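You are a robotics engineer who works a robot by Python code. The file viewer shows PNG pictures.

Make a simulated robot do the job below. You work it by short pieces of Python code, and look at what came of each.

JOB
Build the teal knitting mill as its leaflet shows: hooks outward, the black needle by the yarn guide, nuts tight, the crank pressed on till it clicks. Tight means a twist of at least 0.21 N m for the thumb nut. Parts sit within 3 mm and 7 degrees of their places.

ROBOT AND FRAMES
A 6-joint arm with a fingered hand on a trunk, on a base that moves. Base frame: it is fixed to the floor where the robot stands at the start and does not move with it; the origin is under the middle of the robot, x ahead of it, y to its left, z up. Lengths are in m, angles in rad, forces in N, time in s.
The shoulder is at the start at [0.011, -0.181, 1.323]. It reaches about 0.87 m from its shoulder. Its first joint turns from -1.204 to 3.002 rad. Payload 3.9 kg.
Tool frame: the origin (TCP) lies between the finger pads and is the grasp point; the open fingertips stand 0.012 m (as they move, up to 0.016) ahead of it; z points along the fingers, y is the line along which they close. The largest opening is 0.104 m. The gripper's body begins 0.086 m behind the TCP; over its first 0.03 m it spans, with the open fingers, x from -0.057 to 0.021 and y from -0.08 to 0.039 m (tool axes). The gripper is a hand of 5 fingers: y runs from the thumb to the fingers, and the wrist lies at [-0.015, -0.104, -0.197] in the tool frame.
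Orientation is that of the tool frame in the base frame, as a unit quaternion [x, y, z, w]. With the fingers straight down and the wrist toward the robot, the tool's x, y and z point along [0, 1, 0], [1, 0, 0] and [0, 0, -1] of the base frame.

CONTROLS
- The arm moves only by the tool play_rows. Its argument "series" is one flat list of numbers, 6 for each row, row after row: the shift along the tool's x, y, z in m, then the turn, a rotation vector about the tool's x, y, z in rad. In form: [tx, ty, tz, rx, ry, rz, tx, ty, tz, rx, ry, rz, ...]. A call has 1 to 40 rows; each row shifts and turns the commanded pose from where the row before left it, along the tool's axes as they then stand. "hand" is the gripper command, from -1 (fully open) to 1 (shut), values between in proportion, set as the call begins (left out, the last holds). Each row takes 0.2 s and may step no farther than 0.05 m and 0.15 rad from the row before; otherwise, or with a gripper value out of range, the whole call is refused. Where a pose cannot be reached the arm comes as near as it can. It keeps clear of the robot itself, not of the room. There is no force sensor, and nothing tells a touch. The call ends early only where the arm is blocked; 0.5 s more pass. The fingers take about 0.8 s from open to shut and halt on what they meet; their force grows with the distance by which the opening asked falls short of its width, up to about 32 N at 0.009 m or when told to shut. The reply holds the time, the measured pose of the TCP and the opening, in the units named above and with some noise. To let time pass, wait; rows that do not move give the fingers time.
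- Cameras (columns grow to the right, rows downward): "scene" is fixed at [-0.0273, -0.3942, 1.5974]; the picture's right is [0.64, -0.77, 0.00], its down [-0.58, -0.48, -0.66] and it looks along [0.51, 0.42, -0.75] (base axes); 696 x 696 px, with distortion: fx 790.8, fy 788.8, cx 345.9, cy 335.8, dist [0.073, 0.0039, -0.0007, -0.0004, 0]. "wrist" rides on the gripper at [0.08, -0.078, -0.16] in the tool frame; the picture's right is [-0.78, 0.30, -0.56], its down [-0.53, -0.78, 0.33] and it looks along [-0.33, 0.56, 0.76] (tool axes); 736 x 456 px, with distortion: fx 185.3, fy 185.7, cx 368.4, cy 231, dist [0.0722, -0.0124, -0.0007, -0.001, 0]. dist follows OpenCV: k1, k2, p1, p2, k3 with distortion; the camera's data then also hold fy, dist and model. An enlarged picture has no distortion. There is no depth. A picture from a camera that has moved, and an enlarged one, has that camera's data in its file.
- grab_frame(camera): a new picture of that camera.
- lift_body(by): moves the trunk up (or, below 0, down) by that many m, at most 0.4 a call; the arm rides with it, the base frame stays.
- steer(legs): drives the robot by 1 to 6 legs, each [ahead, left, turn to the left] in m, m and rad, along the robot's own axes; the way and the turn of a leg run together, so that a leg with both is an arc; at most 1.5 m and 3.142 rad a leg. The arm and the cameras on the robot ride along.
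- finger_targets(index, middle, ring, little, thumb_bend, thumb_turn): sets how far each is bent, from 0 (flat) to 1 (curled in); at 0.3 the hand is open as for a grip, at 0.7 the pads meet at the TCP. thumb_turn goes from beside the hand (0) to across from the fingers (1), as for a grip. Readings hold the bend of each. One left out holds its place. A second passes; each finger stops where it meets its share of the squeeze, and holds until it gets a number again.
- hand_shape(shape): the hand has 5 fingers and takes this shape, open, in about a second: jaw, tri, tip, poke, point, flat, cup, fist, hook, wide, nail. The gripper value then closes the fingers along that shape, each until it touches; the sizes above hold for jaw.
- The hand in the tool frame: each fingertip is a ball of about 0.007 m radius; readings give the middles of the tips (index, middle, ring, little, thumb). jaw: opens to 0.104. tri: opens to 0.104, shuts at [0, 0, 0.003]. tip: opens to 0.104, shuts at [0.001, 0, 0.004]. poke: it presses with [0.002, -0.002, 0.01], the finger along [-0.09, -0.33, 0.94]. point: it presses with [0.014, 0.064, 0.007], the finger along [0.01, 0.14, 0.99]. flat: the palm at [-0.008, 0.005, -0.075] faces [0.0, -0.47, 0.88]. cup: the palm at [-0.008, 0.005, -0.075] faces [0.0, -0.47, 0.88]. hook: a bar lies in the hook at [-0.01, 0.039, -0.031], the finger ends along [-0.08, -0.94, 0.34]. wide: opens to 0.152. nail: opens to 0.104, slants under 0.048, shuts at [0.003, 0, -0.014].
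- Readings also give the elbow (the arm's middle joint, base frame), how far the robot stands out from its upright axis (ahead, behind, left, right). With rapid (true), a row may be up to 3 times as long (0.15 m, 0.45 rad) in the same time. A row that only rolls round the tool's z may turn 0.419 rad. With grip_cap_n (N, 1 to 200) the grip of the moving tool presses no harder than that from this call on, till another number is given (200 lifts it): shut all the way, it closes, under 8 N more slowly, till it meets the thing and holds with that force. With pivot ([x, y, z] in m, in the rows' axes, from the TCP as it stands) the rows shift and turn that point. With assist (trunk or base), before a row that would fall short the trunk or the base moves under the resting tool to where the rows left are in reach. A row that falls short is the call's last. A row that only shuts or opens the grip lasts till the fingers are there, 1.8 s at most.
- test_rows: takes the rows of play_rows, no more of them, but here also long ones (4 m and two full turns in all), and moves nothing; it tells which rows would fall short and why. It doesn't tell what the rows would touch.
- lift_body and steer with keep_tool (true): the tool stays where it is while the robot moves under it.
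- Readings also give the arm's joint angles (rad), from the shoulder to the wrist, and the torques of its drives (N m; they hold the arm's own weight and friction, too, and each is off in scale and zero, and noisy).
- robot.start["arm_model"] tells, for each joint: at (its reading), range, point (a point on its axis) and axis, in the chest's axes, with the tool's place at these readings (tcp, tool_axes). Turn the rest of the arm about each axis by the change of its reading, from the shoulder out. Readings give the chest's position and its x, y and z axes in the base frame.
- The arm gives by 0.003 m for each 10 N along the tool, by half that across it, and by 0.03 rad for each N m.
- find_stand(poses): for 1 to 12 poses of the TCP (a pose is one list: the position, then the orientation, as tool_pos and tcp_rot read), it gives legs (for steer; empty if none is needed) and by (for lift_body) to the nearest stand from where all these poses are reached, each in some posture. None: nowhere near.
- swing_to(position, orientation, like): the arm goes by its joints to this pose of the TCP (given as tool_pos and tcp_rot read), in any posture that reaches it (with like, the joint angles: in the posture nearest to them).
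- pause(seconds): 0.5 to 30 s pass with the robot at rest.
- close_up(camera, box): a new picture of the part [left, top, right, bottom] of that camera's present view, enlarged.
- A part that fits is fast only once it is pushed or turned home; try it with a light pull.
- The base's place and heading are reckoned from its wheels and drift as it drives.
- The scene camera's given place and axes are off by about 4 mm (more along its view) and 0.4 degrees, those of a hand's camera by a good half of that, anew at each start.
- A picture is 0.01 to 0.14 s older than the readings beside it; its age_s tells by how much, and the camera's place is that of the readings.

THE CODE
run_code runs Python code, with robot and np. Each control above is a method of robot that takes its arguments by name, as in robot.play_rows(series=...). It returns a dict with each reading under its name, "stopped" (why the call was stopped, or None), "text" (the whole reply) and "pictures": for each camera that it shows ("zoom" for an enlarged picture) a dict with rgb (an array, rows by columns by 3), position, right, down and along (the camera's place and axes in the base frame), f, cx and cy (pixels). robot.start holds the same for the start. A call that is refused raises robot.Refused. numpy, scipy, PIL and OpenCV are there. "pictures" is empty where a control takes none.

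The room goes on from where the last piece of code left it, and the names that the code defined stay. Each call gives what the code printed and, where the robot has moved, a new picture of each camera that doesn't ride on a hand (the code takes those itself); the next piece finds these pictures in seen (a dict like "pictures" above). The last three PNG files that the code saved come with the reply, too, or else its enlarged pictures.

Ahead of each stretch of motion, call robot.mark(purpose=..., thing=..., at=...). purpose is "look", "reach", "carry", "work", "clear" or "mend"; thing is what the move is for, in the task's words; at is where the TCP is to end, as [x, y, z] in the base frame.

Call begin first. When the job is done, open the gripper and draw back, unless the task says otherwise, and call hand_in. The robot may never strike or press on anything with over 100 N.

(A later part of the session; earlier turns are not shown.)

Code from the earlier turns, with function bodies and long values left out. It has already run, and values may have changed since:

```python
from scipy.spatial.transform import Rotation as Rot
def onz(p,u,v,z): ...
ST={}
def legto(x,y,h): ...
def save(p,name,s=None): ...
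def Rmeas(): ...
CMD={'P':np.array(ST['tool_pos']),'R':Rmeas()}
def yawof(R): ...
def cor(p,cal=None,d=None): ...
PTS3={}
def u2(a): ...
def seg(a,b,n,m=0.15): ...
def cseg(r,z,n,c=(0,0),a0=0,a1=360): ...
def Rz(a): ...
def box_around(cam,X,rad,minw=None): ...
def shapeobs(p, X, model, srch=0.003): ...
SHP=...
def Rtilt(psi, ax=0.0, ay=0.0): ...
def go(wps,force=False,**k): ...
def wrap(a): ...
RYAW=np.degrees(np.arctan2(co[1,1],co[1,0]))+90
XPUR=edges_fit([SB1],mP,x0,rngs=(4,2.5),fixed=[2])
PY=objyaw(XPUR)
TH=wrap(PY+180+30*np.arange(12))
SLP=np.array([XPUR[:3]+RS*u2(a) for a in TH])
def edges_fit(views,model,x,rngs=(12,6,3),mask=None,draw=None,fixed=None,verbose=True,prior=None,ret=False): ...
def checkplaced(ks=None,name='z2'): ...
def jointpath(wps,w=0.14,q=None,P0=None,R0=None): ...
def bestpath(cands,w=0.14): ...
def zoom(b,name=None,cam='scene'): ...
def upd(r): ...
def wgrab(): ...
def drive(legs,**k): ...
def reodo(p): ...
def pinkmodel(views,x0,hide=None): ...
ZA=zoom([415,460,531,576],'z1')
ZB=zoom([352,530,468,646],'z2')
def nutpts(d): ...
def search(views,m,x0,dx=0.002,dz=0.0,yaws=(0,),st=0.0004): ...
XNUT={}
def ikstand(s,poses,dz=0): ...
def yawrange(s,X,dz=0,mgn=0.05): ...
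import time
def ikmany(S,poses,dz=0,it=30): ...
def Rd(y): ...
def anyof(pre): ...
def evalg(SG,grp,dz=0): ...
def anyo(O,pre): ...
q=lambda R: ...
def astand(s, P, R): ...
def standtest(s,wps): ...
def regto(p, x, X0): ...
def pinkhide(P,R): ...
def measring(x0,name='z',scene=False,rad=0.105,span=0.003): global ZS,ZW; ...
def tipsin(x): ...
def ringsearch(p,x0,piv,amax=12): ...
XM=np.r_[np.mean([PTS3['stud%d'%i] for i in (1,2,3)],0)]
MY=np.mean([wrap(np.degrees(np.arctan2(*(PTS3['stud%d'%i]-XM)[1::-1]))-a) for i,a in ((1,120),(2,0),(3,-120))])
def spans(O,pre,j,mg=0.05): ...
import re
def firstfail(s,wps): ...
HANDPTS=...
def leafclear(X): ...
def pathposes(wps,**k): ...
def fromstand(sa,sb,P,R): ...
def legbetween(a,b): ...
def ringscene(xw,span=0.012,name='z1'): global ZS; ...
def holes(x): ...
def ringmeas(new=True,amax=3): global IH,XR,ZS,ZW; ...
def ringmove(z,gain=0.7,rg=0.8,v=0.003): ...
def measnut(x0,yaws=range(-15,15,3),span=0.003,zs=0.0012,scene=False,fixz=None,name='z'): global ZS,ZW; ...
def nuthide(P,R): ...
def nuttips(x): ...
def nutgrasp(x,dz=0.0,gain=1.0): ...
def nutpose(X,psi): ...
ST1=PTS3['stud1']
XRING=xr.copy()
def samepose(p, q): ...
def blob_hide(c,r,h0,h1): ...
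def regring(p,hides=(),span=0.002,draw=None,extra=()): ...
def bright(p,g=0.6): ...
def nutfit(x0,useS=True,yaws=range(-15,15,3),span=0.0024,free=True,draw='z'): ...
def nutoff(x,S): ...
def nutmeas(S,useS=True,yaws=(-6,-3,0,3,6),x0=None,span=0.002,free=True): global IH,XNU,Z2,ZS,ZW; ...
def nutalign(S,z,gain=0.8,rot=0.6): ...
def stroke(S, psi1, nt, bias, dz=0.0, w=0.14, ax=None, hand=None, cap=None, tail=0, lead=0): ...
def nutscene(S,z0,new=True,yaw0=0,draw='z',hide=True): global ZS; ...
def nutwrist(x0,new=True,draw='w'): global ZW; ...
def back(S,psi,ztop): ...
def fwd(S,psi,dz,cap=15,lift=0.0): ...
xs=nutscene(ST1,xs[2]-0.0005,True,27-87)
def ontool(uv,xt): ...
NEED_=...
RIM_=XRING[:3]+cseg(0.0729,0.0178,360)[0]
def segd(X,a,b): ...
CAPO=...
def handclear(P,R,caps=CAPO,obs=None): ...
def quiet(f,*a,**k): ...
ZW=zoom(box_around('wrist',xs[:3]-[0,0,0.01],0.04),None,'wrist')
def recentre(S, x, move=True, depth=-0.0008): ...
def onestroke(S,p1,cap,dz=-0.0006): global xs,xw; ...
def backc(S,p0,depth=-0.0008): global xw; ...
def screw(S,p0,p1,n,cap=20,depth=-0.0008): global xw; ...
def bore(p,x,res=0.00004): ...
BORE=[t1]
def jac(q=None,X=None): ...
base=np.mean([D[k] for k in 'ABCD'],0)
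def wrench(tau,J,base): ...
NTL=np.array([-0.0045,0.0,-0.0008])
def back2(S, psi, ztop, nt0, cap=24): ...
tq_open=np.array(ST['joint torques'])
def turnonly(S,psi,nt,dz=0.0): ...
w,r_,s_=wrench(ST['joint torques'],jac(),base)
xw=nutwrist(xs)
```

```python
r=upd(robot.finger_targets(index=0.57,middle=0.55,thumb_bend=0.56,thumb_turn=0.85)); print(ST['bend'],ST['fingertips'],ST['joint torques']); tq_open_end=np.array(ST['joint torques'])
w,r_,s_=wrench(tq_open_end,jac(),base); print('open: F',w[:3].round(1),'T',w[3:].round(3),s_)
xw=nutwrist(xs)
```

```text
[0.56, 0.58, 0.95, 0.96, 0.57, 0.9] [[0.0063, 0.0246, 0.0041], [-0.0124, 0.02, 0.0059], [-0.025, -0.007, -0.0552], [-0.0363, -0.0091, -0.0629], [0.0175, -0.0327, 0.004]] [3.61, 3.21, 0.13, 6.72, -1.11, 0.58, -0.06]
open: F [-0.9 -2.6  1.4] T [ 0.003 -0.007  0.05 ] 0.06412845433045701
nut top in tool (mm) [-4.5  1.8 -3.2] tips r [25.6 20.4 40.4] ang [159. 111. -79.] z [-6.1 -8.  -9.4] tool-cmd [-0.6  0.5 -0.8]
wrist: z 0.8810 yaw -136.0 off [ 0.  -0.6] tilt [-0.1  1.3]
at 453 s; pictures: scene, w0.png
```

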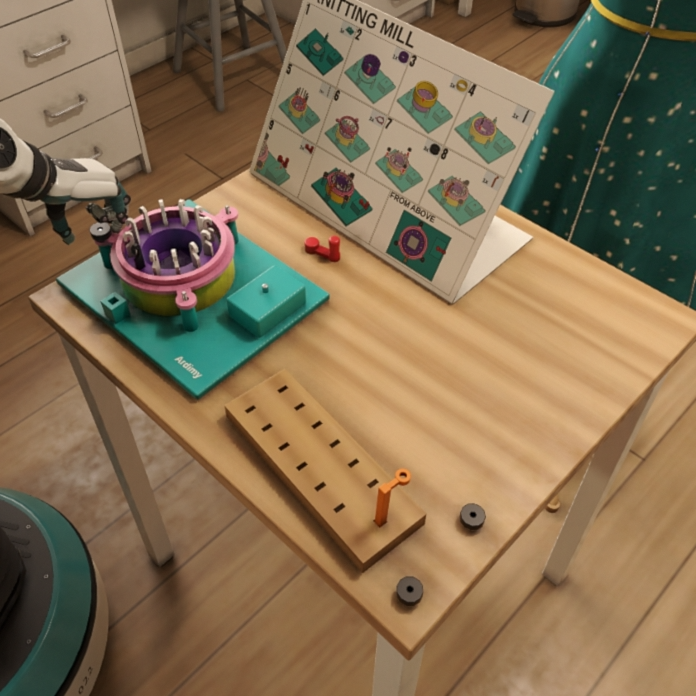

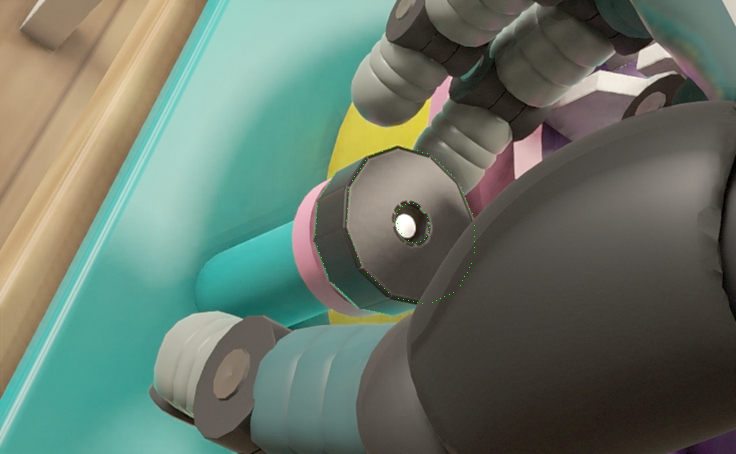

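```python
NTL=np.array([0.0,0.0,-0.0008])
back2(ST1,58,xs[2]-0.0005,np.array([-0.0035,0.0,0]),cap=26); print(ST['shape'],ST['bend'],ST['fingertips']); tq_open=np.array(ST['joint torques']); xw=nutwrist(xs)
```

```text
t 455.6 pos [0.3868, 0.3653, 0.8816] dP mm [-1.1 -0.   2.5] dR deg [ 0.1 -0.7 -0. ] yaw 58.0 w 0.0336 stop None chest z 1.3225
tri [0.58, 0.58, 0.95, 0.96, 0.57, 1.0] [[0.0087, 0.0221, 0.0042], [-0.0084, 0.0235, 0.0046], [-0.025, -0.007, -0.0552], [-0.0365, -0.0078, -0.0622], [0.0004, -0.0238, 0.0033]]
nut top in tool (mm) [-0.8 -0.6 -1.2] tips r [24.9 25.6 22.9] ang [-144.  177.   11.] z [-4.2 -4.1 -6. ] tool-cmd [0.8 1.3 0.4]
wrist: z 0.8807 yaw -136.1 off [1.2 0.3] tilt [-1.5  0.1]
at 456 s; pictures: scene, w0.png
```

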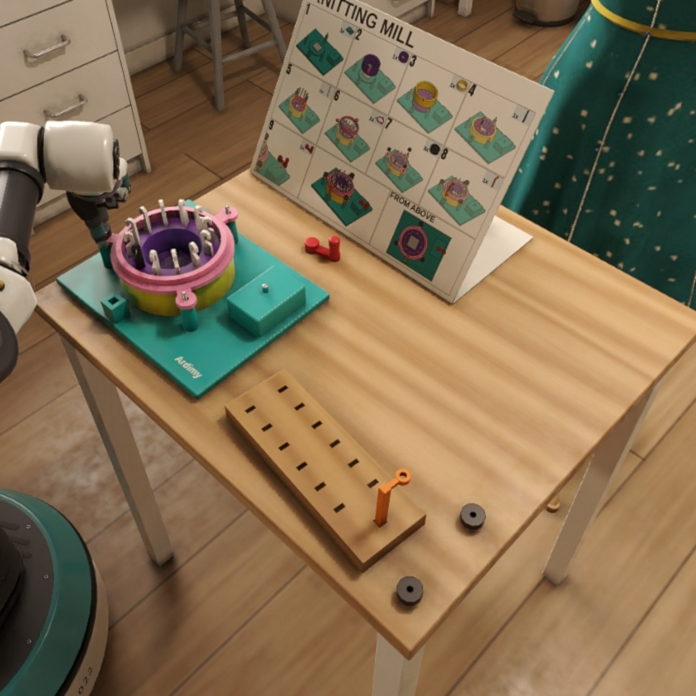

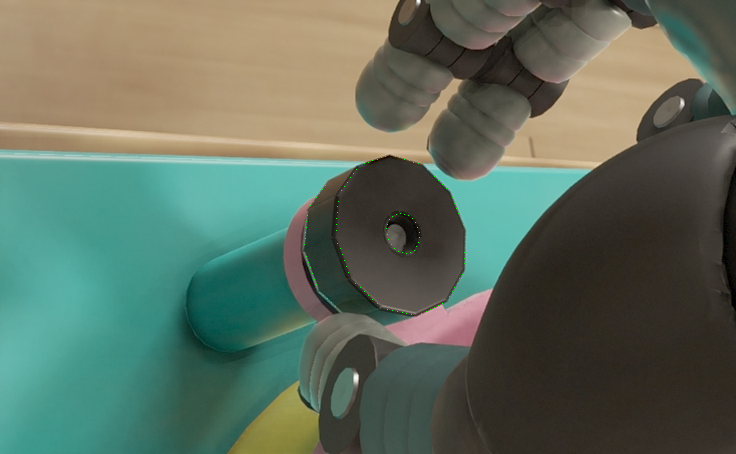

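```python
BL=[(58,tq_open),(50,np.array([3.29,9.57,0.21,5.09,-0.71,0.9,0.02])),(80,np.array([6.12,10.58,0.18,4.21,-0.2,0.48,-0.04])),(77,np.array([5.15,11.31,0.15,4.3,-0.36,0.72,-0.05])),(-2,tq_open_end),(-5,base)]
def basel(psi): A=np.array([b[0] for b in BL]); Y=np.array([b[1] for b in BL]); return np.array([np.polyval(np.polyfit(A,Y[:,j],2),psi) for j in range(7)])
def state(S):
    global xw
    w,r_,s_=wrench(ST['joint torques'],jac(),basel(yawof(CMD['R']))); print('bend',ST['bend'],'tips',(np.array(ST['fingertips'])[[0,1,4]]*1e3).round(1).tolist()); print('F tool',(CMD['R'].T@w[:3]).round(1),'Tz %.3f +- %.3f'%(w[5],s_),'dyaw %.2f'%wrap(yawof(Rmeas())-yawof(CMD['R'])))
    x0=xs.copy(); x0[5]=xw[5]; xw=nutwrist(x0); BORE.append(bore(ZW,xw)); save(np.hstack(BORE[-4:]),'z1')
print(tq_open)
fwd(ST1,38,-0.0005,26); state(ST1)
r=upd(robot.finger_targets(thumb_turn=0.86)); state(ST1)
```

```text
[ 4.53 10.19  0.12  4.74 -0.62  0.84 -0.07]
t 457.8 pos [0.3856, 0.3666, 0.8799] dP mm [-2.3  1.3  1.3] dR deg [ 0.64 -0.71  0.05] yaw 38.1 w 0.0177 stop None chest z 1.3223
bend [0.67, 0.63, 1.0, 1.0, 0.62, 1.0] tips [[8.1, 11.7, 2.4], [-9.5, 16.1, 4.4], [-4.4, -18.0, 2.2]]
F tool [-7.3 -1.2 -1.8] Tz -0.187 +- 0.069 dyaw 0.05
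nut top in tool (mm) [-3.5 -0.1 -0.9] tips r [16.7 17.6 17.7] ang [-141.  154.   -2.] z [-2.7 -4.2 -4.3] tool-cmd [-1.7  1.6  0.6]
wrist: z 0.8801 yaw -136.6 off [ 0.5 -1.3] tilt [-0.9  1.1]
bend [0.67, 0.63, 1.0, 1.0, 0.6, 0.99] tips [[9.1, 11.9, 2.7], [-8.1, 15.5, 4.1], [3.5, -18.2, 1.6]]
F tool [-3.1 -2.6 -1.1] Tz -0.348 +- 0.069 dyaw 0.41
nut top in tool (mm) [-1.9 -0.3 -1. ] tips r [16.6 17.2 18.5] ang [-144.  154.  -22.] z [-3.1 -4.  -3.9] tool-cmd [-0.8  0.8  0.9]
wrist: z 0.8804 yaw -136.5 off [ 0.2 -1. ] tilt [-0.7  1. ]
at 459 s; pictures: scene, w0.png, z1.png
```

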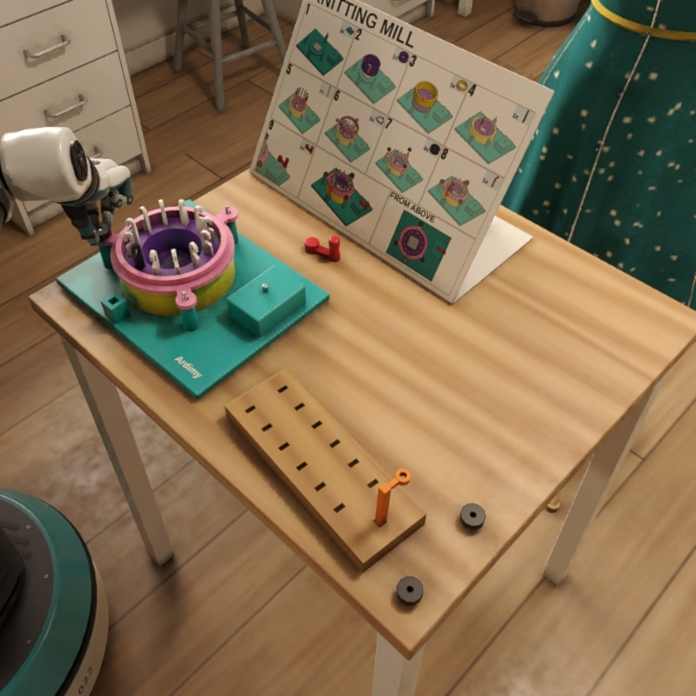

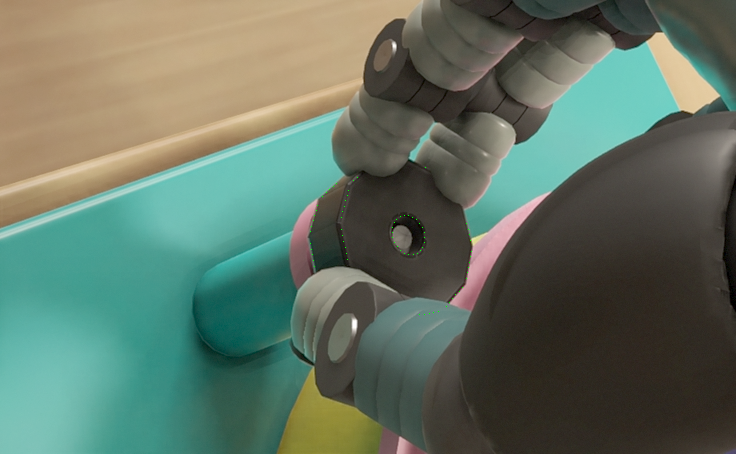

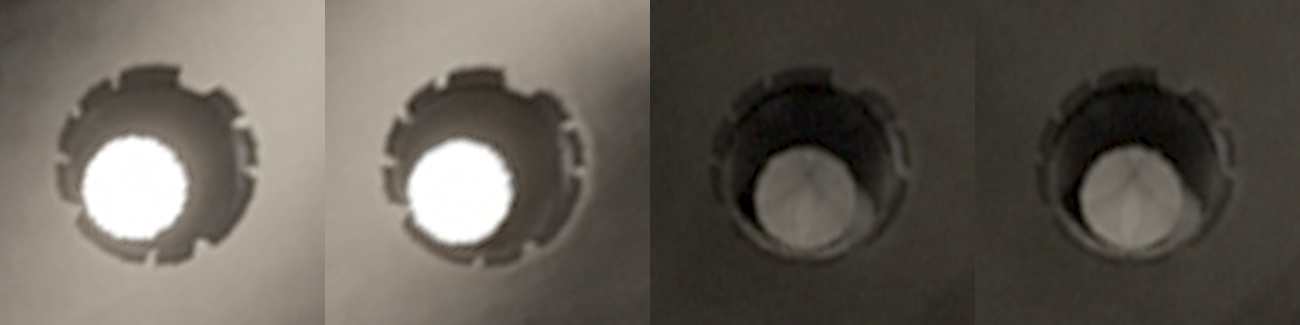

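```python
turnonly(ST1,18,np.array([0.0005,0,0])); state(ST1); xs=nutscene(ST1,xs[2],True,-136)
```

```text
t 460.1 pos [0.3898, 0.3677, 0.8783] dP mm [ 1.7  2.9 -0.3] dR deg [ 0.56 -0.52 -0.4 ] yaw 17.6 w 0.0038 stop None chest z 1.3226
bend [0.72, 0.7, 1.0, 1.0, 0.75, 0.87] tips [[7.8, 4.2, -1.0], [-8.7, 9.0, 1.4], [21.9, 10.0, -10.8]]
F tool [-8.  -9.9 -5.1] Tz -0.101 +- 0.067 dyaw -0.41
nut top in tool (mm) [-5.  -8.5 -3.2] tips r [18.1 18.1 32.3] ang [-162.  141. -151.] z [-1.3 -3.6  9. ] tool-cmd [ 3.2  3.7 -0.5]
wrist: z 0.8807 yaw -135.4 off [-3.3 -4.3] tilt [-0.3 -0.2]
nut: top z 0.8763 yaw -146.7 off [-0.6  0.3] fit 0.33
at 460 s; pictures: scene, w0.png, z1.png, z0.png
```

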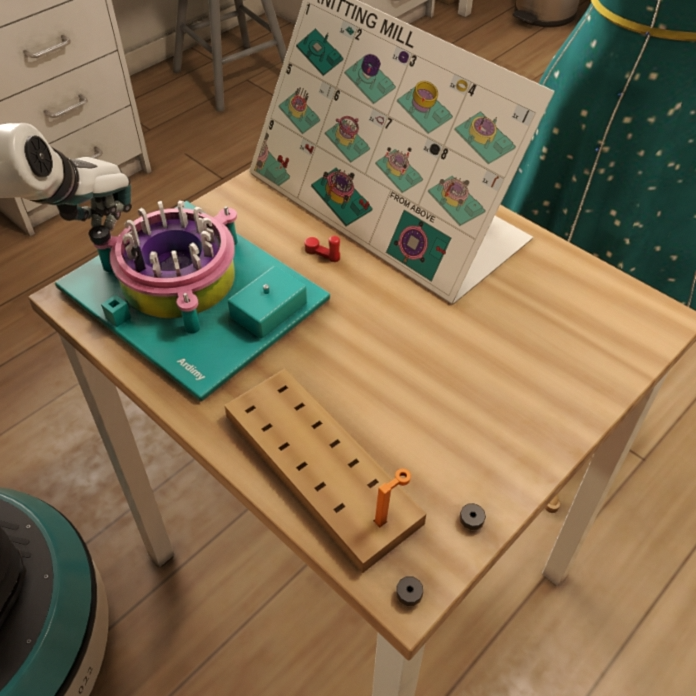

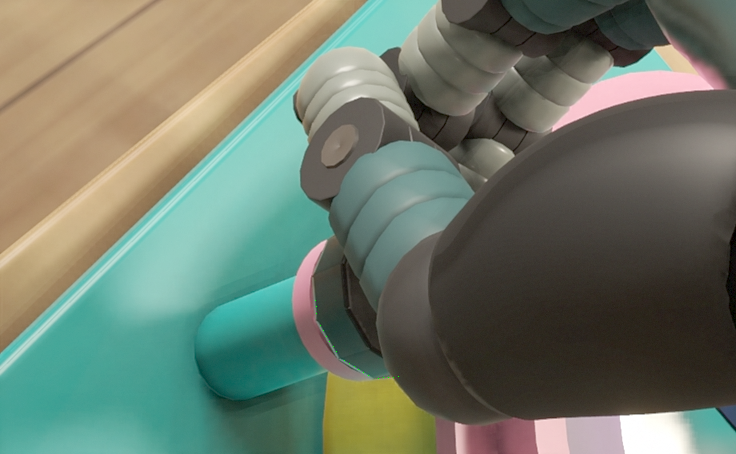

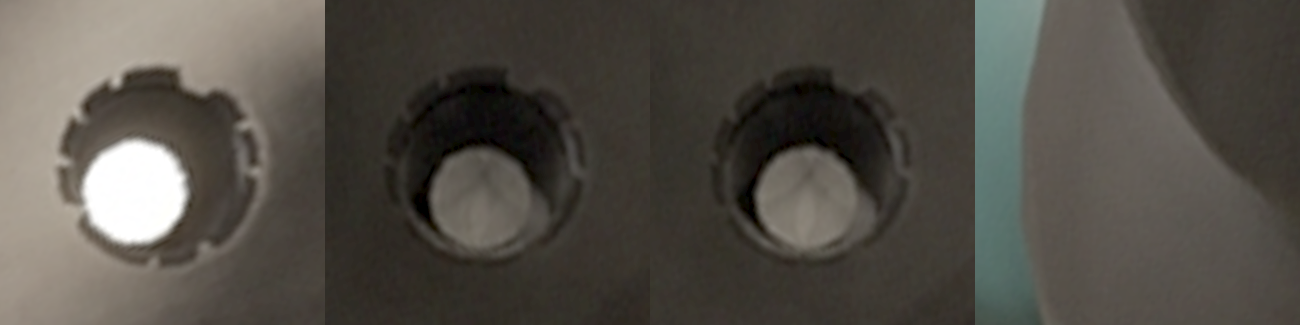

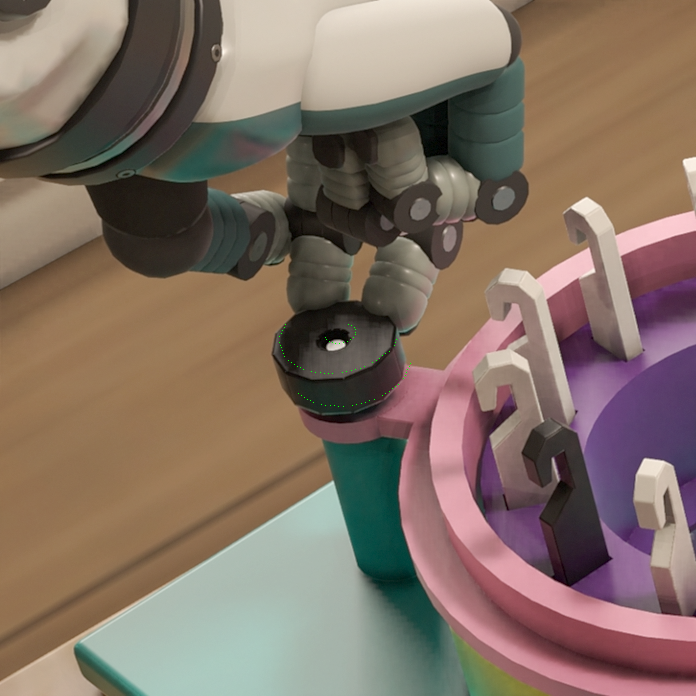

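```python
robot.mark(purpose='clear',thing='thumb nut',at=(ST1+[0,0,0.045]).tolist())
r=upd(robot.finger_targets(index=0.55,middle=0.55)); print(ST['fingertips'])
go([(CMD['P']+[0,0,0.012],None,0.006),(CMD['P']+[0,0.004,0.045],None,0.017)],ease=False)
ZS=zoom(box_around('scene',[XM[0],XM[1],0.865],0.125),'z0'); Zg=zoom(box_around('scene',[0.44,0.13,0.83],0.11),'z1')
```

```text
[[0.0062, 0.0252, 0.0028], [-0.0114, 0.0271, 0.0028], [-0.0254, -0.0059, -0.0652], [-0.0371, -0.0061, -0.0702], [0.0212, 0.01, -0.012]]
t 462.7 pos [0.3843, 0.3681, 0.9255] dP mm [-3.8 -0.7  1.9] dR deg [ 0.3  -0.48 -0.24] yaw 17.8 w 0.0115 stop None chest z 1.3211
at 463 s; pictures: scene, z0.png, z1.png
```

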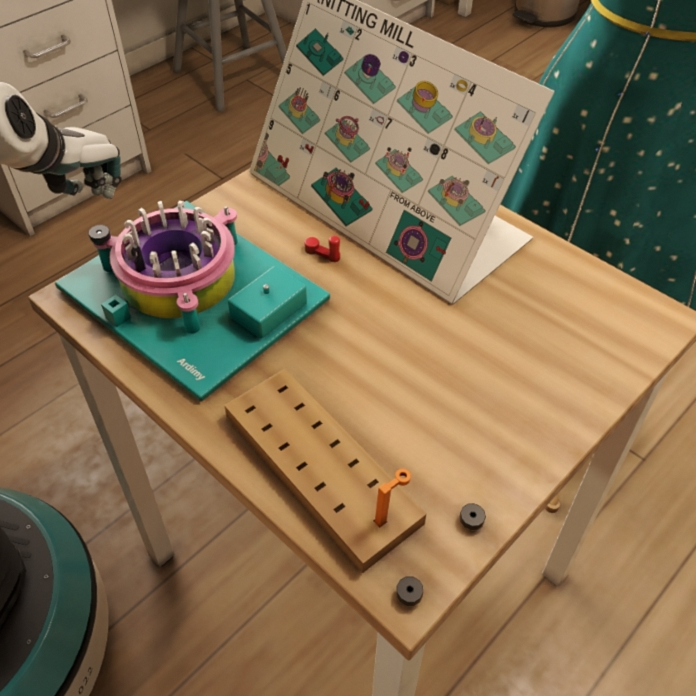

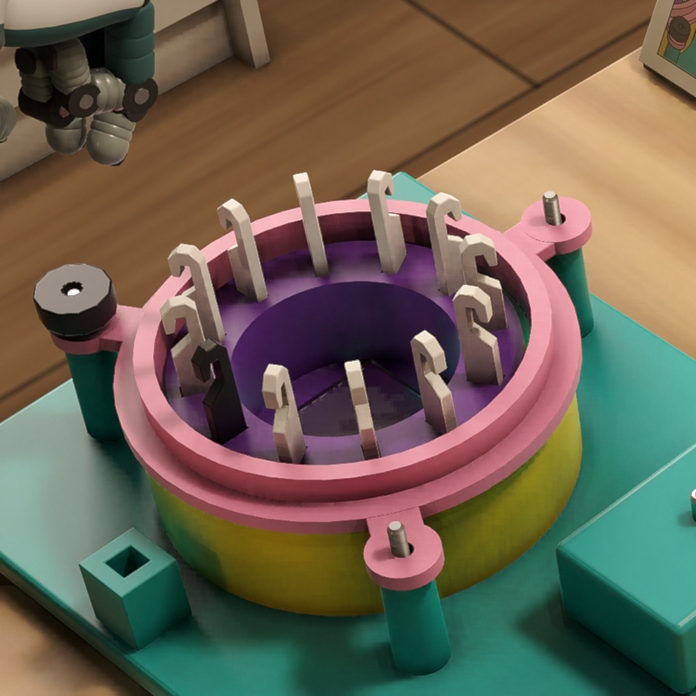

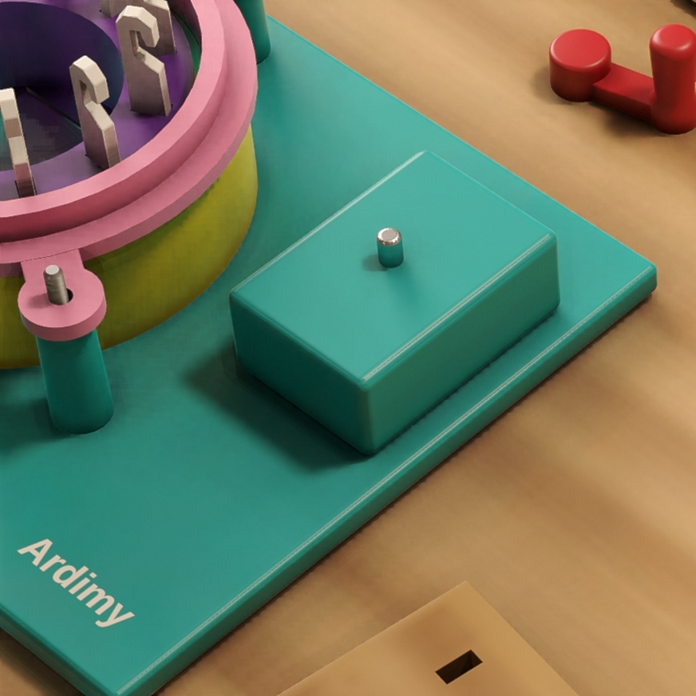

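```python
def remill(names=('stud2','stud3','sock','shaft'),srch=0.007,apply=True):
    global XM,MY,XRING,XPUR,SLP,TH,ST1,NEED_,RIM_,PY
    A=[];B=[]
    for n in names:
        Z=zoom(box_around('scene',PTS3[n],0.02),None); uv,sh,q_=shapeobs(Z,PTS3[n],SHP[n],srch); print(n,(sh*1e3).round(2),round(q_,3))
        if q_<0.09: A.append(PTS3[n][:2]); B.append(PTS3[n][:2]+sh[:2])
    A,B=np.array(A),np.array(B); a,b=A-A.mean(0),B-B.mean(0); th=np.degrees(np.arctan2((a[:,0]*b[:,1]-a[:,1]*b[:,0]).sum(),(a*b).sum())); M=Rz(th); t=np.r_[B.mean(0)-M[:2,:2]@A.mean(0),0]
    print('turn %.2f deg, centre shift'%th,((M@XM+t-XM)*1e3).round(2),'res',((A@M[:2,:2].T+t[:2]-B)*1e3).round(2).tolist())
    if apply:
        for n in ('stud1','stud2','stud3','sock','shaft','txt0','txt1','txt2'): PTS3[n]=M@PTS3[n]+t
        SHP['sock']=(SHP['sock'][0]@M.T,SHP['sock'][1]@M.T)
        mv=lambda x:np.r_[M@x[:3]+t,(Rot.from_matrix(M)*Rot.from_rotvec(x[3:6])).as_rotvec(),x[6:]]
        XM=M@XM+t; MY+=th; XRING=mv(XRING); XPUR=mv(XPUR); SLP=np.array(SLP)@M.T+t; TH=np.array(TH)+th; ST1=PTS3['stud1']; NEED_=NEED_@M.T+t; RIM_=RIM_@M.T+t; PY+=th
remill()
x=nutscene(ST1,0.8795,True,-135,hide=False)
m=pinkmodel([ZS],XRING); Zr=zoom(box_around('scene',[XM[0],XM[1],0.865],0.118),None); m=pinkmodel([Zr],XRING); xr=edges_fit([Zr],m,XRING,rngs=(5,3,2),prior=lambda x:(x[2:3]-XRING[2])/0.00005); holes(xr); XRING=xr; out=checkplaced()
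```

```text
stud2 [-2.86 -0.69  0.  ] 0.026
stud3 [-1.2  -3.63  0.  ] 0.013
sock [-3.02 -4.67  0.  ] 0.077
shaft [-0.02 -1.79  0.  ] 0.056
turn 1.16 deg, centre shift [-2.91 -2.58  0.  ] res [[0.04, 0.13], [-0.0, -0.03], [0.03, 0.01], [-0.07, -0.11]]
nut: top z 0.8797 yaw -134.2 off [-0.1  0.1] fit 0.69
pos [0.4309 0.2726 0.8593] yaw -1.98 tilt(x,y) [0.01 0.02] [] ['361/425 med 0.25']
holes minus stud tops (mm) [[0.7, -0.9, -18.3], [0.3, -1.0, -18.3], [0.5, -0.6, -18.5]]
proud (mm, fit) {0: (40.9, 0.68), 6: (40.9, 0.85), 5: (41.3, 0.56), 4: (41.2, 0.86), 3: (41.1, 0.84), 2: (41.2, 0.86), 1: (40.8, 0.8), 7: (41.2, 0.73), 8: (40.6, 0.76), 9: (40.9, 0.91), 10: (41.3, 0.83), 11: (41.1, 0.51)} cyl [0.4303 0.2737] -2.18
at 463 s; pictures: z0.png, z2.png
```

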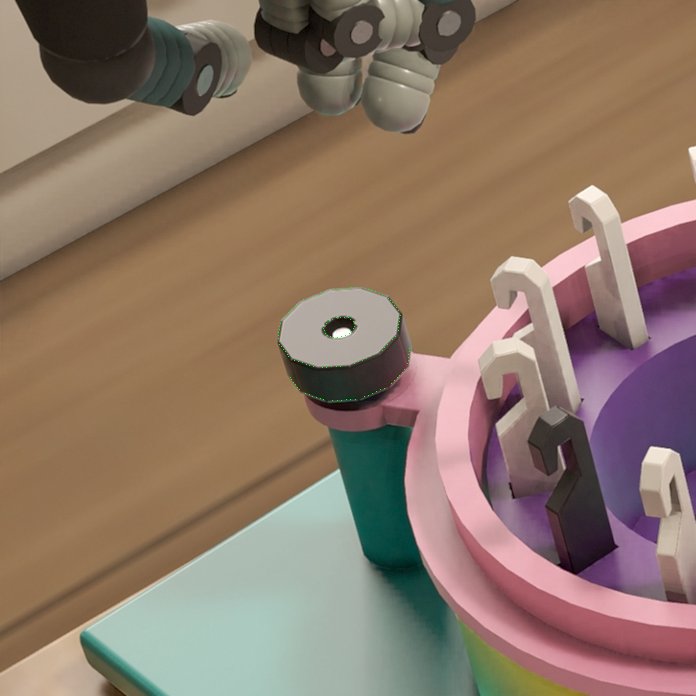

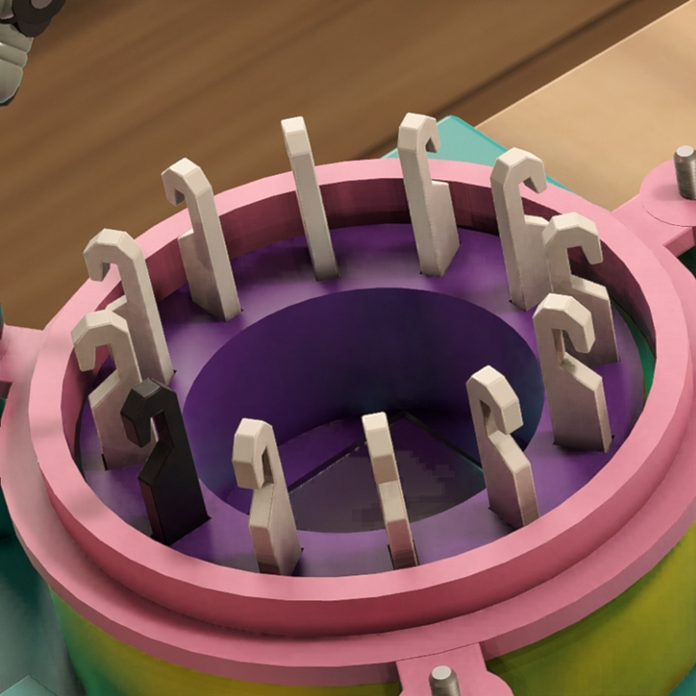

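```python
ST2,ST3=PTS3['stud2'],PTS3['stud3']; GD=np.array([0.3127,-0.1798,0.885]); SK=PTS3['sock']
g4={'s3':[(ST3+[0,0,0.003],Rtilt(y,-3)) for y in (-85,-45,0)],'s2m':[(ST2+[0,0,0.003],Rtilt(y,-3)) for y in (-124,-80,-39)],'s2p':[(ST2+[0,0,0.003],Rtilt(y,-3)) for y in (35,80,120)]}
for n in 'AB':
    for y in range(-120,1,30): yy=y+np.degrees(XNUT[n][5]); g4['%s%d'%(n,y)]=[(XNUT[n][:3]+[0,0,z],Rtilt(yy,-3)) for z in (0,0.04)]
for y in (-101.4,78.6): g4['gd%d'%y]=[(GD+[0,0,z],Rd(y)) for z in (0,0.035)]
for y in (-92,88): g4['sock%d'%y]=[([SK[0],SK[1],z],Rd(y)) for z in (0.895,0.925)]
for y in (-40,5): g4['cr%d'%y]=[([0.604,0.177,0.812],Rd(y)),(PTS3['shaft'],Rd(y-7))]
SG4=np.array([(x,y,h) for x in (-0.09,-0.06,-0.03,0.0,0.02) for y in np.arange(0.30,0.53,0.03) for h in (-5,0,5,10,15)])
O4=evalg(SG4,g4)
F=dict(s3=O4['s3'],s2=anyo(O4,'s2'),A=anyo(O4,'A'),B=anyo(O4,'B'),gd=anyo(O4,'gd'),sock=anyo(O4,'sock'),cr=anyo(O4,'cr'))
sc=np.sum([np.clip(F[n],-0.1,0.15) for n in F],0)
for j in np.argsort(-sc)[:16]: print(SG4[j].round(2),sc[j].round(2),{n:float(O4[n][j].round(2)) for n in O4 if O4[n][j]>0.03})
```

```text
[-0.03  0.39 10.  ] 1.05 {'s3': 0.17, 's2p': 0.19, 'A-120': 0.58, 'A-90': 0.9, 'A-60': 0.7, 'A-30': 0.63, 'B-120': 0.58, 'gd78': 0.48, 'sock88': 0.2, 'cr-40': 0.43, 'cr5': 0.57}
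[0.   0.48 0.  ] 1.04 {'s3': 0.24, 's2m': 0.14, 'A-90': 0.33, 'A-60': 0.53, 'B-120': 0.69, 'B-90': 0.83, 'B-60': 0.58, 'B-30': 0.69, 'gd-101': 0.48, 'sock88': 0.21, 'cr-40': 0.42, 'cr5': 0.56}
[0.02 0.48 0.  ] 0.99 {'s3': 0.23, 's2m': 0.09, 's2p': 0.06, 'A-90': 0.58, 'A-60': 0.69, 'B-120': 0.69, 'B-90': 0.68, 'B-60': 0.41, 'B-30': 0.56, 'gd-101': 0.54, 'sock88': 0.27, 'cr-40': 0.42, 'cr5': 0.57}
[0.   0.42 5.  ] 0.99 {'s3': 0.14, 's2m': 0.1, 's2p': 0.09, 'A-120': 0.64, 'A-90': 0.95, 'A-60': 0.87, 'A-30': 0.87, 'B-120': 0.59, 'gd78': 0.3, 'sock88': 0.17, 'cr-40': 0.4, 'cr5': 0.54}
[ 0.    0.42 10.  ] 0.94 {'s3': 0.23, 's2p': 0.04, 'A-120': 0.63, 'A-90': 0.84, 'A-60': 0.54, 'A-30': 0.53, 'B-120': 0.35, 'gd78': 0.41, 'sock88': 0.2, 'cr-40': 0.48, 'cr5': 0.61}
[0.   0.45 0.  ] 0.94 {'s3': 0.15, 's2m': 0.09, 'A-90': 0.7, 'A-60': 0.82, 'A-30': 0.45, 'B-120': 0.6, 'B-90': 0.74, 'B-30': 0.41, 'gd-101': 0.41, 'sock88': 0.1, 'cr-40': 0.37, 'cr5': 0.51}
[ 0.    0.39 10.  ] 0.94 {'s3': 0.13, 's2m': 0.03, 's2p': 0.06, 'A-120': 0.54, 'A-90': 0.79, 'A-60': 0.44, 'A-30': 0.36, 'B-120': 0.23, 'gd78': 0.33, 'sock88': 0.2, 'cr-40': 0.42, 'cr5': 0.57}
[0.02 0.45 0.  ] 0.94 {'s3': 0.13, 's2m': 0.07, 's2p': 0.06, 'A-120': 0.33, 'A-90': 0.83, 'A-60': 0.92, 'A-30': 0.68, 'B-120': 0.61, 'B-90': 0.58, 'B-60': 0.19, 'B-30': 0.41, 'gd-101': 0.47, 'sock88': 0.14, 'cr-40': 0.37, 'cr5': 0.51}
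[0.02 0.42 5.  ] 0.89 {'s3': 0.12, 'A-120': 0.62, 'A-90': 0.96, 'A-60': 0.72, 'A-30': 0.71, 'B-120': 0.62, 'gd78': 0.37, 'sock88': 0.2, 'cr-40': 0.39, 'cr5': 0.55}
[ 0.02  0.48 -5.  ] 0.86 {'s3': 0.14, 's2m': 0.05, 'A-90': 0.38, 'A-60': 0.55, 'B-120': 0.68, 'B-90': 0.98, 'B-60': 0.77, 'B-30': 0.86, 'gd-101': 0.44, 'sock88': 0.06, 'cr-40': 0.34, 'cr5': 0.48}
[0.   0.42 0.  ] 0.81 {'s3': 0.06, 's2p': 0.26, 'A-120': 0.47, 'A-90': 0.89, 'A-60': 1.0, 'A-30': 0.88, 'B-120': 0.52, 'B-90': 0.67, 'B-60': 0.27, 'B-30': 0.32, 'gd-101': 0.33, 'gd78': 0.2, 'cr-40': 0.32, 'cr5': 0.45}
[0.   0.39 5.  ] 0.8 {'s3': 0.05, 's2m': 0.06, 's2p': 0.1, 'A-120': 0.55, 'A-90': 0.87, 'A-60': 0.79, 'A-30': 0.73, 'A0': 0.57, 'B-120': 0.52, 'gd78': 0.46, 'sock88': 0.05, 'cr-40': 0.34, 'cr5': 0.48}
[-0.06  0.36 15.  ] 0.8 {'s3': 0.19, 'A-120': 0.52, 'A-90': 0.86, 'A-60': 0.55, 'A-30': 0.43, 'B-120': 0.49, 'gd78': 0.34, 'sock88': 0.25, 'cr-40': 0.47, 'cr5': 0.6}
[-0.09  0.36 15.  ] 0.8 {'s3': 0.19, 'A-120': 0.51, 'A-90': 0.86, 'A-60': 0.8, 'A-30': 0.7, 'B-120': 0.49, 'gd78': 0.5, 'sock88': 0.24, 'cr-40': 0.28, 'cr5': 0.59}
[-0.09  0.42 10.  ] 0.8 {'s3': 0.24, 'A-90': 0.4, 'A-60': 0.66, 'B-120': 0.57, 'B-90': 0.7, 'B-60': 0.3, 'B-30': 0.41, 'gd-101': 0.38, 'sock-92': 0.04, 'sock88': 0.24, 'cr5': 0.37}
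[-0.09  0.33 15.  ] 0.8 {'s3': 0.18, 'A-120': 0.5, 'A-90': 0.78, 'A-60': 0.76, 'A-30': 0.62, 'A0': 0.8, 'B-120': 0.41, 'gd-101': 0.29, 'gd78': 0.56, 'sock88': 0.17, 'cr-40': 0.18, 'cr5': 0.54}
at 463 s; pictures: none, as the robot has not moved
```

```python
t0=time.time()
def ff(s,pre,wps):
    t=standtest(s,pre+wps)
    if t.startswith('every'): return None
    rows=[int(a)-1-len(pre) for a in re.search(r'row ([\d, ]+)',t).group(1).replace(',',' ').split()]; return rows,('body' if 'body' in t[:150] else 'stretch' if 'stretch' in t[:150] else 'pose')
for s in [(-0.035,0.39,10),(-0.035,0.42,8),(-0.04,0.45,6),(-0.05,0.42,11),(-0.035,0.47,3),(-0.06,0.39,12)]:
    n0=[(np.array([0.55,0.2,0.93]),Rd(0))]; nR=[(np.array([0.55,0.1,0.92]),Rd(-40)),(np.array([0.45,-0.12,0.89]),Rd(-70))]; res={}
    res['s3']=ff(s,n0,[(ST3+[0,0,0.003],Rtilt(y,-3)) for y in (0,-20,-40,-60,-75,-85)])
    res['s2m']=ff(s,n0,[(ST2+[0,0,0.003],Rtilt(y,-3)) for y in (-39,-60,-80,-100,-112,-124)])
    res['s2p']=ff(s,n0,[(ST2+[0,0,0.003],Rtilt(y,-3)) for y in (35,60,80,100,110,120)])
    res['A']=ff(s,nR,[(XNUT['A'][:3]+[0,0,z],Rtilt(-76,-3)) for z in (0.05,0)])
    res['B-110']=ff(s,nR,[(np.array([0.36,-0.25,0.86]),Rd(-100))]+[(XNUT['B'][:3]+[0,0,z],Rtilt(-110,-3)) for z in (0.03,0)])
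    res['g78']=ff(s,n0,[(np.array([0.45,0.0,0.92]),Rd(40))]+[(GD+[0,0,z],Rd(78.6)) for z in (0.03,0)])
    res['k88']=ff(s,n0,[(np.array([0.45,0.2,0.93]),Rd(70))]+[([SK[0],SK[1],z],Rd(88)) for z in (0.925,0.895)])
    res['g-101']=ff(s,nR,[(GD+[0,0,z],Rd(-101.4)) for z in (0.03,0)])
    res['k-92']=ff(s,n0,[(np.array([0.45,0.2,0.93]),Rd(-70))]+[([SK[0],SK[1],z],Rd(-92)) for z in (0.925,0.895)])
    print(s,res)
print(time.time()-t0)
```

```text
(-0.035, 0.39, 10) {'s3': ([1, 2, 3, 4, 5], 'body'), 's2m': ([0, 1, 2, 3, 4, 5], 'body'), 's2p': None, 'A': None, 'B-110': None, 'g78': None, 'k88': None, 'g-101': ([0], 'pose'), 'k-92': ([0, 1, 2], 'body')}
(-0.035, 0.42, 8) {'s3': ([2, 3, 4, 5], 'body'), 's2m': ([0, 1, 2, 3, 4, 5], 'body'), 's2p': None, 'A': None, 'B-110': None, 'g78': None, 'k88': None, 'g-101': ([0], 'pose'), 'k-92': ([1, 2], 'body')}
(-0.04, 0.45, 6) {'s3': ([2, 3, 4, 5], 'body'), 's2m': ([5], 'stretch'), 's2p': ([5], 'stretch'), 'A': None, 'B-110': None, 'g78': ([1, 2], 'stretch'), 'k88': None, 'g-101': None, 'k-92': ([1, 2], 'body')}
(-0.05, 0.42, 11) {'s3': ([2, 3, 4, 5], 'body'), 's2m': ([5], 'stretch'), 's2p': ([5], 'stretch'), 'A': None, 'B-110': None, 'g78': ([2], 'stretch'), 'k88': None, 'g-101': ([0], 'pose'), 'k-92': ([1, 2], 'body')}
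(-0.035, 0.47, 3) {'s3': ([2, 3, 4, 5], 'body'), 's2m': ([1, 2, 3, 4, 5], 'body'), 's2p': ([4, 5], 'stretch'), 'A': None, 'B-110': None, 'g78': ([1, 2], 'stretch'), 'k88': None, 'g-101': None, 'k-92': ([1, 2], 'body')}
(-0.06, 0.39, 12) {'s3': ([1, 2, 3, 4, 5], 'body'), 's2m': ([5], 'pose'), 's2p': ([5], 'stretch'), 'A': None, 'B-110': None, 'g78': None, 'k88': None, 'g-101': ([0], 'pose'), 'k-92': ([1, 2], 'body')}
16.023216009140015
at 463 s; pictures: scene
```

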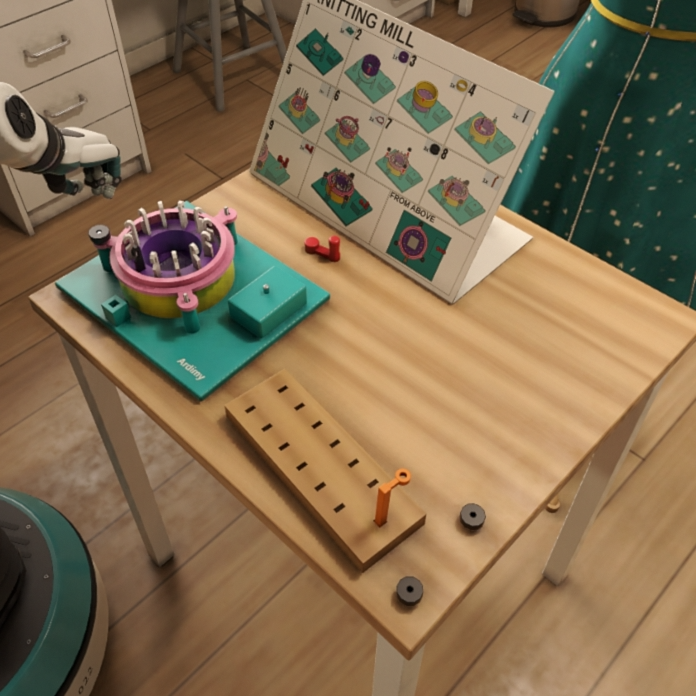

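```python
t0=time.time()
for s in [(-0.05,0.43,14),(-0.06,0.42,14),(-0.04,0.44,14),(-0.07,0.41,14),(-0.045,0.42,16),(-0.07,0.44,16)]:
    n0=[(np.array([0.55,0.2,0.93]),Rd(0))]; nR=[(np.array([0.55,0.1,0.92]),Rd(-40)),(np.array([0.47,-0.12,0.88]),Rd(-70))]; res={}
    res['s3']=ff(s,n0,[(ST3+[0,0,0.003],Rtilt(y,-3)) for y in (0,-20,-40,-60,-75,-85)])
    res['s2p']=ff(s,n0,[(ST2+[0,0,0.003],Rtilt(y,-3)) for y in (35,60,80,100,110,120)])
    res['A']=ff(s,nR,[(XNUT['A'][:3]+[0,0,z],Rtilt(-76,-3)) for z in (0.05,0)])
    res['B-110']=ff(s,nR,[(np.array([0.38,-0.25,0.85]),Rd(-100))]+[(XNUT['B'][:3]+[0,0,z],Rtilt(-110,-3)) for z in (0.025,0)])
    res['B-140']=ff(s,nR,[(np.array([0.38,-0.25,0.85]),Rd(-115))]+[(XNUT['B'][:3]+[0,0,z],Rtilt(-140,-3)) for z in (0.025,0)])
    res['g78']=ff(s,n0,[(np.array([0.5,0.0,0.92]),Rd(40))]+[(GD+[0,0,z],Rd(78.6)) for z in (0.03,0)])
    print(s,res)
print(time.time()-t0)
```

```text
(-0.05, 0.43, 14) {'s3': ([3, 4, 5], 'body'), 's2p': None, 'A': None, 'B-110': None, 'B-140': None, 'g78': ([2], 'stretch')}
(-0.06, 0.42, 14) {'s3': ([3, 4, 5], 'body'), 's2p': ([5], 'stretch'), 'A': None, 'B-110': None, 'B-140': None, 'g78': ([2], 'stretch')}
(-0.04, 0.44, 14) {'s3': ([4, 5], 'body'), 's2p': None, 'A': None, 'B-110': None, 'B-140': None, 'g78': ([1, 2], 'stretch')}
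(-0.07, 0.41, 14) {'s3': ([3, 4, 5], 'body'), 's2p': ([5], 'stretch'), 'A': None, 'B-110': None, 'B-140': None, 'g78': ([2], 'stretch')}
(-0.045, 0.42, 16) {'s3': ([3, 4, 5], 'body'), 's2p': None, 'A': None, 'B-110': None, 'B-140': None, 'g78': None}
(-0.07, 0.44, 16) {'s3': None, 's2p': ([5], 'stretch'), 'A': None, 'B-110': None, 'B-140': ([0], 'stretch'), 'g78': ([1, 2], 'stretch')}
7.856768608093262
at 463 s; pictures: scene
```

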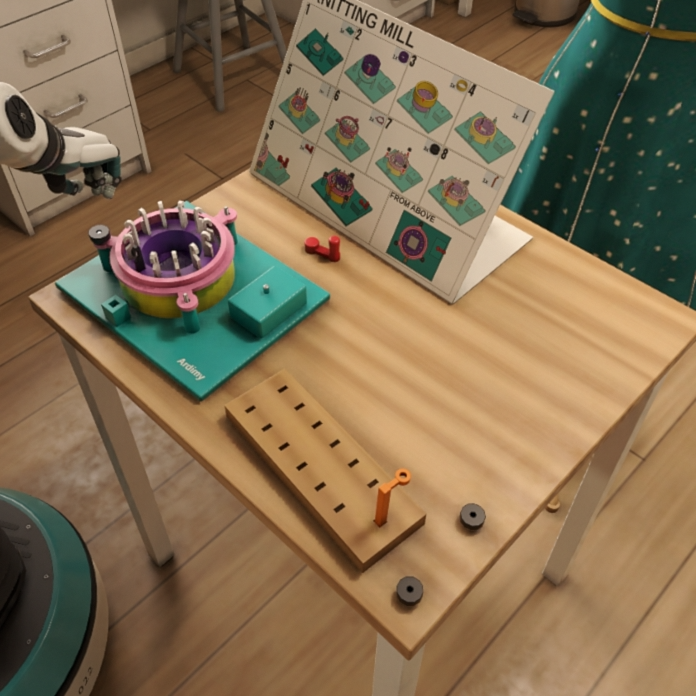

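```python
SA=(-0.072,0.432,16.5); NA0=np.r_[XNUT['A'][:2],0.8135]; ya=np.degrees(XNUT['A'][5])
for y in (ya-90,ya-60):
    mg,Q=ikmany([SA],[(NA0+[0,0,z],Rtilt(y,-3)) for z in (0,0.05,0.1)]+[(NA0+[0.06,0.05,0.09],Rtilt(y,-3))]); print(y,mg.round(2),Q[0,0].round(2))
YA_=ya-60
CMD['P']=np.array(ST['tool_pos'])+[0.001,0.001,-0.001]
Pk,Rk=astand(SA,NA0+[0.05,0.05,0.085],Rtilt(YA_,-3)); print(Pk,yawof(Rk)); P=CMD['P']; c=[]
for a,y1 in (([0.46,0.36,0.935],5),([0.47,0.33,0.935],0),([0.48,0.34,0.935],-5)):
    for b,y2 in (([0.55,0.2,0.92],-20),([0.57,0.18,0.91],-25),([0.54,0.22,0.92],-25)):
        c.append([(np.array(a),Rtilt(y1,-3),0.04),(np.array(b),Rtilt(y2,-3),0.048),(Pk,Rk,0.048)])
wps=bestpath(c); print([(w[0].round(3).tolist(),round(yawof(w[1]))) for w in wps],min(leafclear(P+HANDPTS@R.T) for P,R in pathposes(wps))); Q,oks=jointpath(wps); print(Q[::3].round(2))
```

```text
-76.17991501677076 [[0.67 0.97 0.75 0.83]] [ 0.09  0.86  0.71  0.22 -0.82  1.38]
-46.179915016770764 [[ 0.8 -1.  -1.   0.9]] [-0.14  0.96  0.83  0.6  -0.48  0.86]
[ 0.5215 -0.0431  0.8985] -37.71427178854814
[([0.47, 0.33, 0.935], 0), ([0.57, 0.18, 0.91], -25), ([0.522, -0.043, 0.898], -38)] 0.08512570508882301
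[[-0.34  0.52  2.28  0.2  -1.22  0.48]
 [-0.18  0.56  2.12  0.17 -1.29  0.64]
 [-0.06  0.71  1.83  0.19 -1.23  0.87]
 [-0.    0.85  1.51  0.27 -1.1   1.02]
 [-0.28  1.12  1.37  0.48 -0.84  1.23]]
at 463 s; pictures: scene
```

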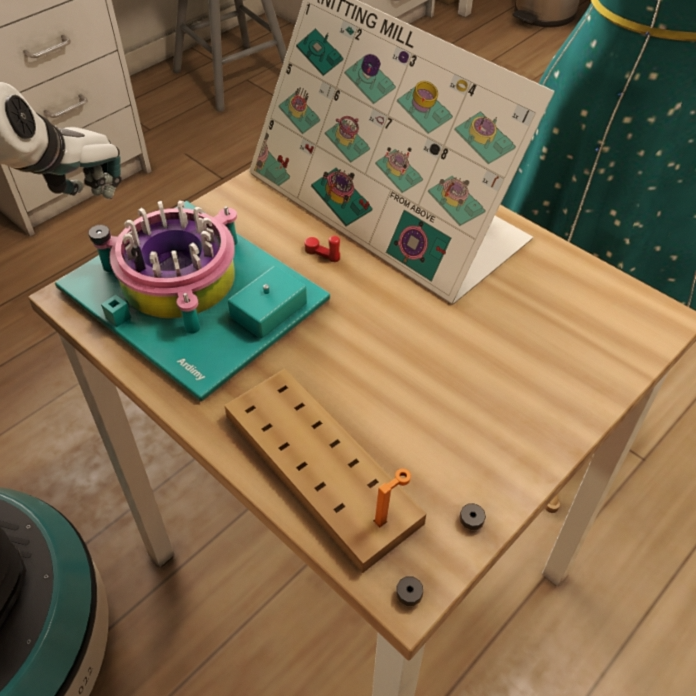

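```python
rc1=onz(cor(ZA),69,326,0.823); rc2=onz(cor(ZB),66,203,0.823); print(rc1,rc2)
ur=u2(RYAW+90); RACK_=np.vstack([seg(rc1,rc2,30,0)[0],seg(rc1,rc1+0.25*ur,80,0)[0],seg(rc2,rc2+0.25*ur,80,0)[0]]); RACK_=np.vstack([RACK_,RACK_-[0,0,0.01]])
GUIDE_=np.vstack([np.array([0.3127,-0.1798,z])+Rz(RYAW)@[a,b,0] for z in np.arange(0.825,0.8905,0.005) for a in (-0.005,0.005) for b in (-0.005,0.005)]+[cseg(0.0076,z,12,(0.3367,-0.1843))[0] for z in (0.882,0.888)])
CAPB=dict(CAPO); CAPB['body']=[((-0.003,-0.043,-0.05),(-0.005,-0.042,-0.09),0.02),((-0.018,0.015,-0.085),(-0.015,-0.1,-0.19),0.044),((0.08,-0.078,-0.16),(0.08,-0.078,-0.17),0.025)]
for y in (ya-120,ya-90,ya-60): print(round(y),handclear(NA0,Rtilt(y,-3),CAPB,(RACK_,GUIDE_)))
NB0=np.r_[XNUT['B'][:2],0.8135]; yb=np.degrees(XNUT['B'][5])
for y in np.arange(-150,31,30)+yb: print('B',round(y),handclear(NB0,Rtilt(y,-3),CAPB,(RACK_,GUIDE_)))
```

```text
[ 0.3484 -0.2129  0.823 ] [ 0.2604 -0.1952  0.823 ]
-106 {'thumb': (37.0, 49.8), 'fing': (53.6, 93.4), 'curl': (34.7, 31.0), 'body': (38.4, 16.4)}
-76 {'thumb': (21.4, 30.6), 'fing': (63.1, 104.1), 'curl': (42.9, 48.7), 'body': (23.8, 12.1)}
-46 {'thumb': (12.5, 26.9), 'fing': (68.7, 110.7), 'curl': (53.4, 69.5), 'body': (18.8, 10.2)}
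B -140 {'thumb': (15.6, 22.9), 'fing': (53.7, 85.6), 'curl': (34.0, 46.9), 'body': (19.8, 10.4)}
B -110 {'thumb': (9.5, 18.9), 'fing': (62.8, 88.4), 'curl': (42.8, 64.4), 'body': (18.3, 8.8)}
B -80 {'thumb': (11.1, 38.1), 'fing': (59.7, 81.3), 'curl': (53.3, 76.6), 'body': (18.8, 28.6)}
B -50 {'thumb': (20.3, 57.3), 'fing': (48.9, 70.6), 'curl': (63.9, 85.3), 'body': (26.6, 45.8)}
B -20 {'thumb': (35.4, 72.7), 'fing': (36.0, 57.6), 'curl': (70.3, 88.3), 'body': (43.0, 45.8)}
B 10 {'thumb': (49.5, 82.2), 'fing': (18.8, 36.8), 'curl': (62.6, 72.5), 'body': (53.9, 38.5)}
B 40 {'thumb': (59.3, 87.9), 'fing': (6.2, 19.9), 'curl': (50.0, 51.1), 'body': (48.0, 28.6)}
at 463 s; pictures: none, as the robot has not moved
```

```python
YA_=ya-90; Pk,Rk=astand(SA,NA0+[0.06,0.02,0.075],Rtilt(YA_,-3)); P=CMD['P']; c=[]
for a,y1 in (([0.46,0.36,0.935],5),([0.47,0.33,0.935],0),([0.48,0.34,0.935],-5)):
    for b,y2 in (([0.55,0.2,0.92],-30),([0.57,0.18,0.91],-35),([0.54,0.22,0.92],-35)):
        c.append([(np.array(a),Rtilt(y1,-3),0.04),(np.array(b),Rtilt(y2,-3),0.048),(Pk,Rk,0.048)])
wps=bestpath(c); print([(w[0].round(3).tolist(),round(yawof(w[1]))) for w in wps],min(leafclear(P+HANDPTS@R.T) for P,R in pathposes(wps)))
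robot.mark(purpose='reach',thing='thumb nut',at=NA0.tolist())
go(wps,w=0.14,hand=0.30,cap=15); print(ST['shape'],ST['fingertips'])
drive([legto(SA[0],SA[1],np.radians(SA[2]))])
Wp=wgrab(); save(Wp,'z1'); ZW=zoom(box_around('wrist',NA0+[-0.03,0.03,0],0.1),'z0','wrist')
```

```text
[([0.47, 0.33, 0.935], 0), ([0.55, 0.2, 0.92], -30), ([0.536, -0.071, 0.888], -68)] 0.10778911821774909
t 466.3 pos [0.5376, -0.0737, 0.8885] dP mm [ 1.8 -2.4  0. ] dR deg [ 0.33 -0.65 -0.03] yaw -67.8 w 0.0348 stop None chest z 1.3222
tri [[0.0093, 0.0261, 0.0039], [-0.0093, 0.025, 0.004], [-0.0243, -0.007, -0.0559], [-0.0361, -0.0093, -0.0622], [0.0, -0.0262, 0.0035]]
cam-tool [ 0.5391 -0.0724  0.8872] minus cmd mm [ 3.3 -1.2 -1.3] deg [ 0.35 -0.58 -0.08]
stopped None base [-0.0723  0.4357  0.2857]
t 468.0 pos [0.4454, -0.2305, 0.8873] dP mm [ 0.6 -3.2  0.5] dR deg [ 0.37 -0.62 -0.06] yaw -76.2 w 0.0348 stop None chest z 1.3214
cam-tool [ 0.448  -0.229   0.8855] minus cmd mm [ 3.1 -1.7 -1.3] deg [ 0.26 -0.63 -0.08]
at 468 s; pictures: scene, z1.png, z0.png
```

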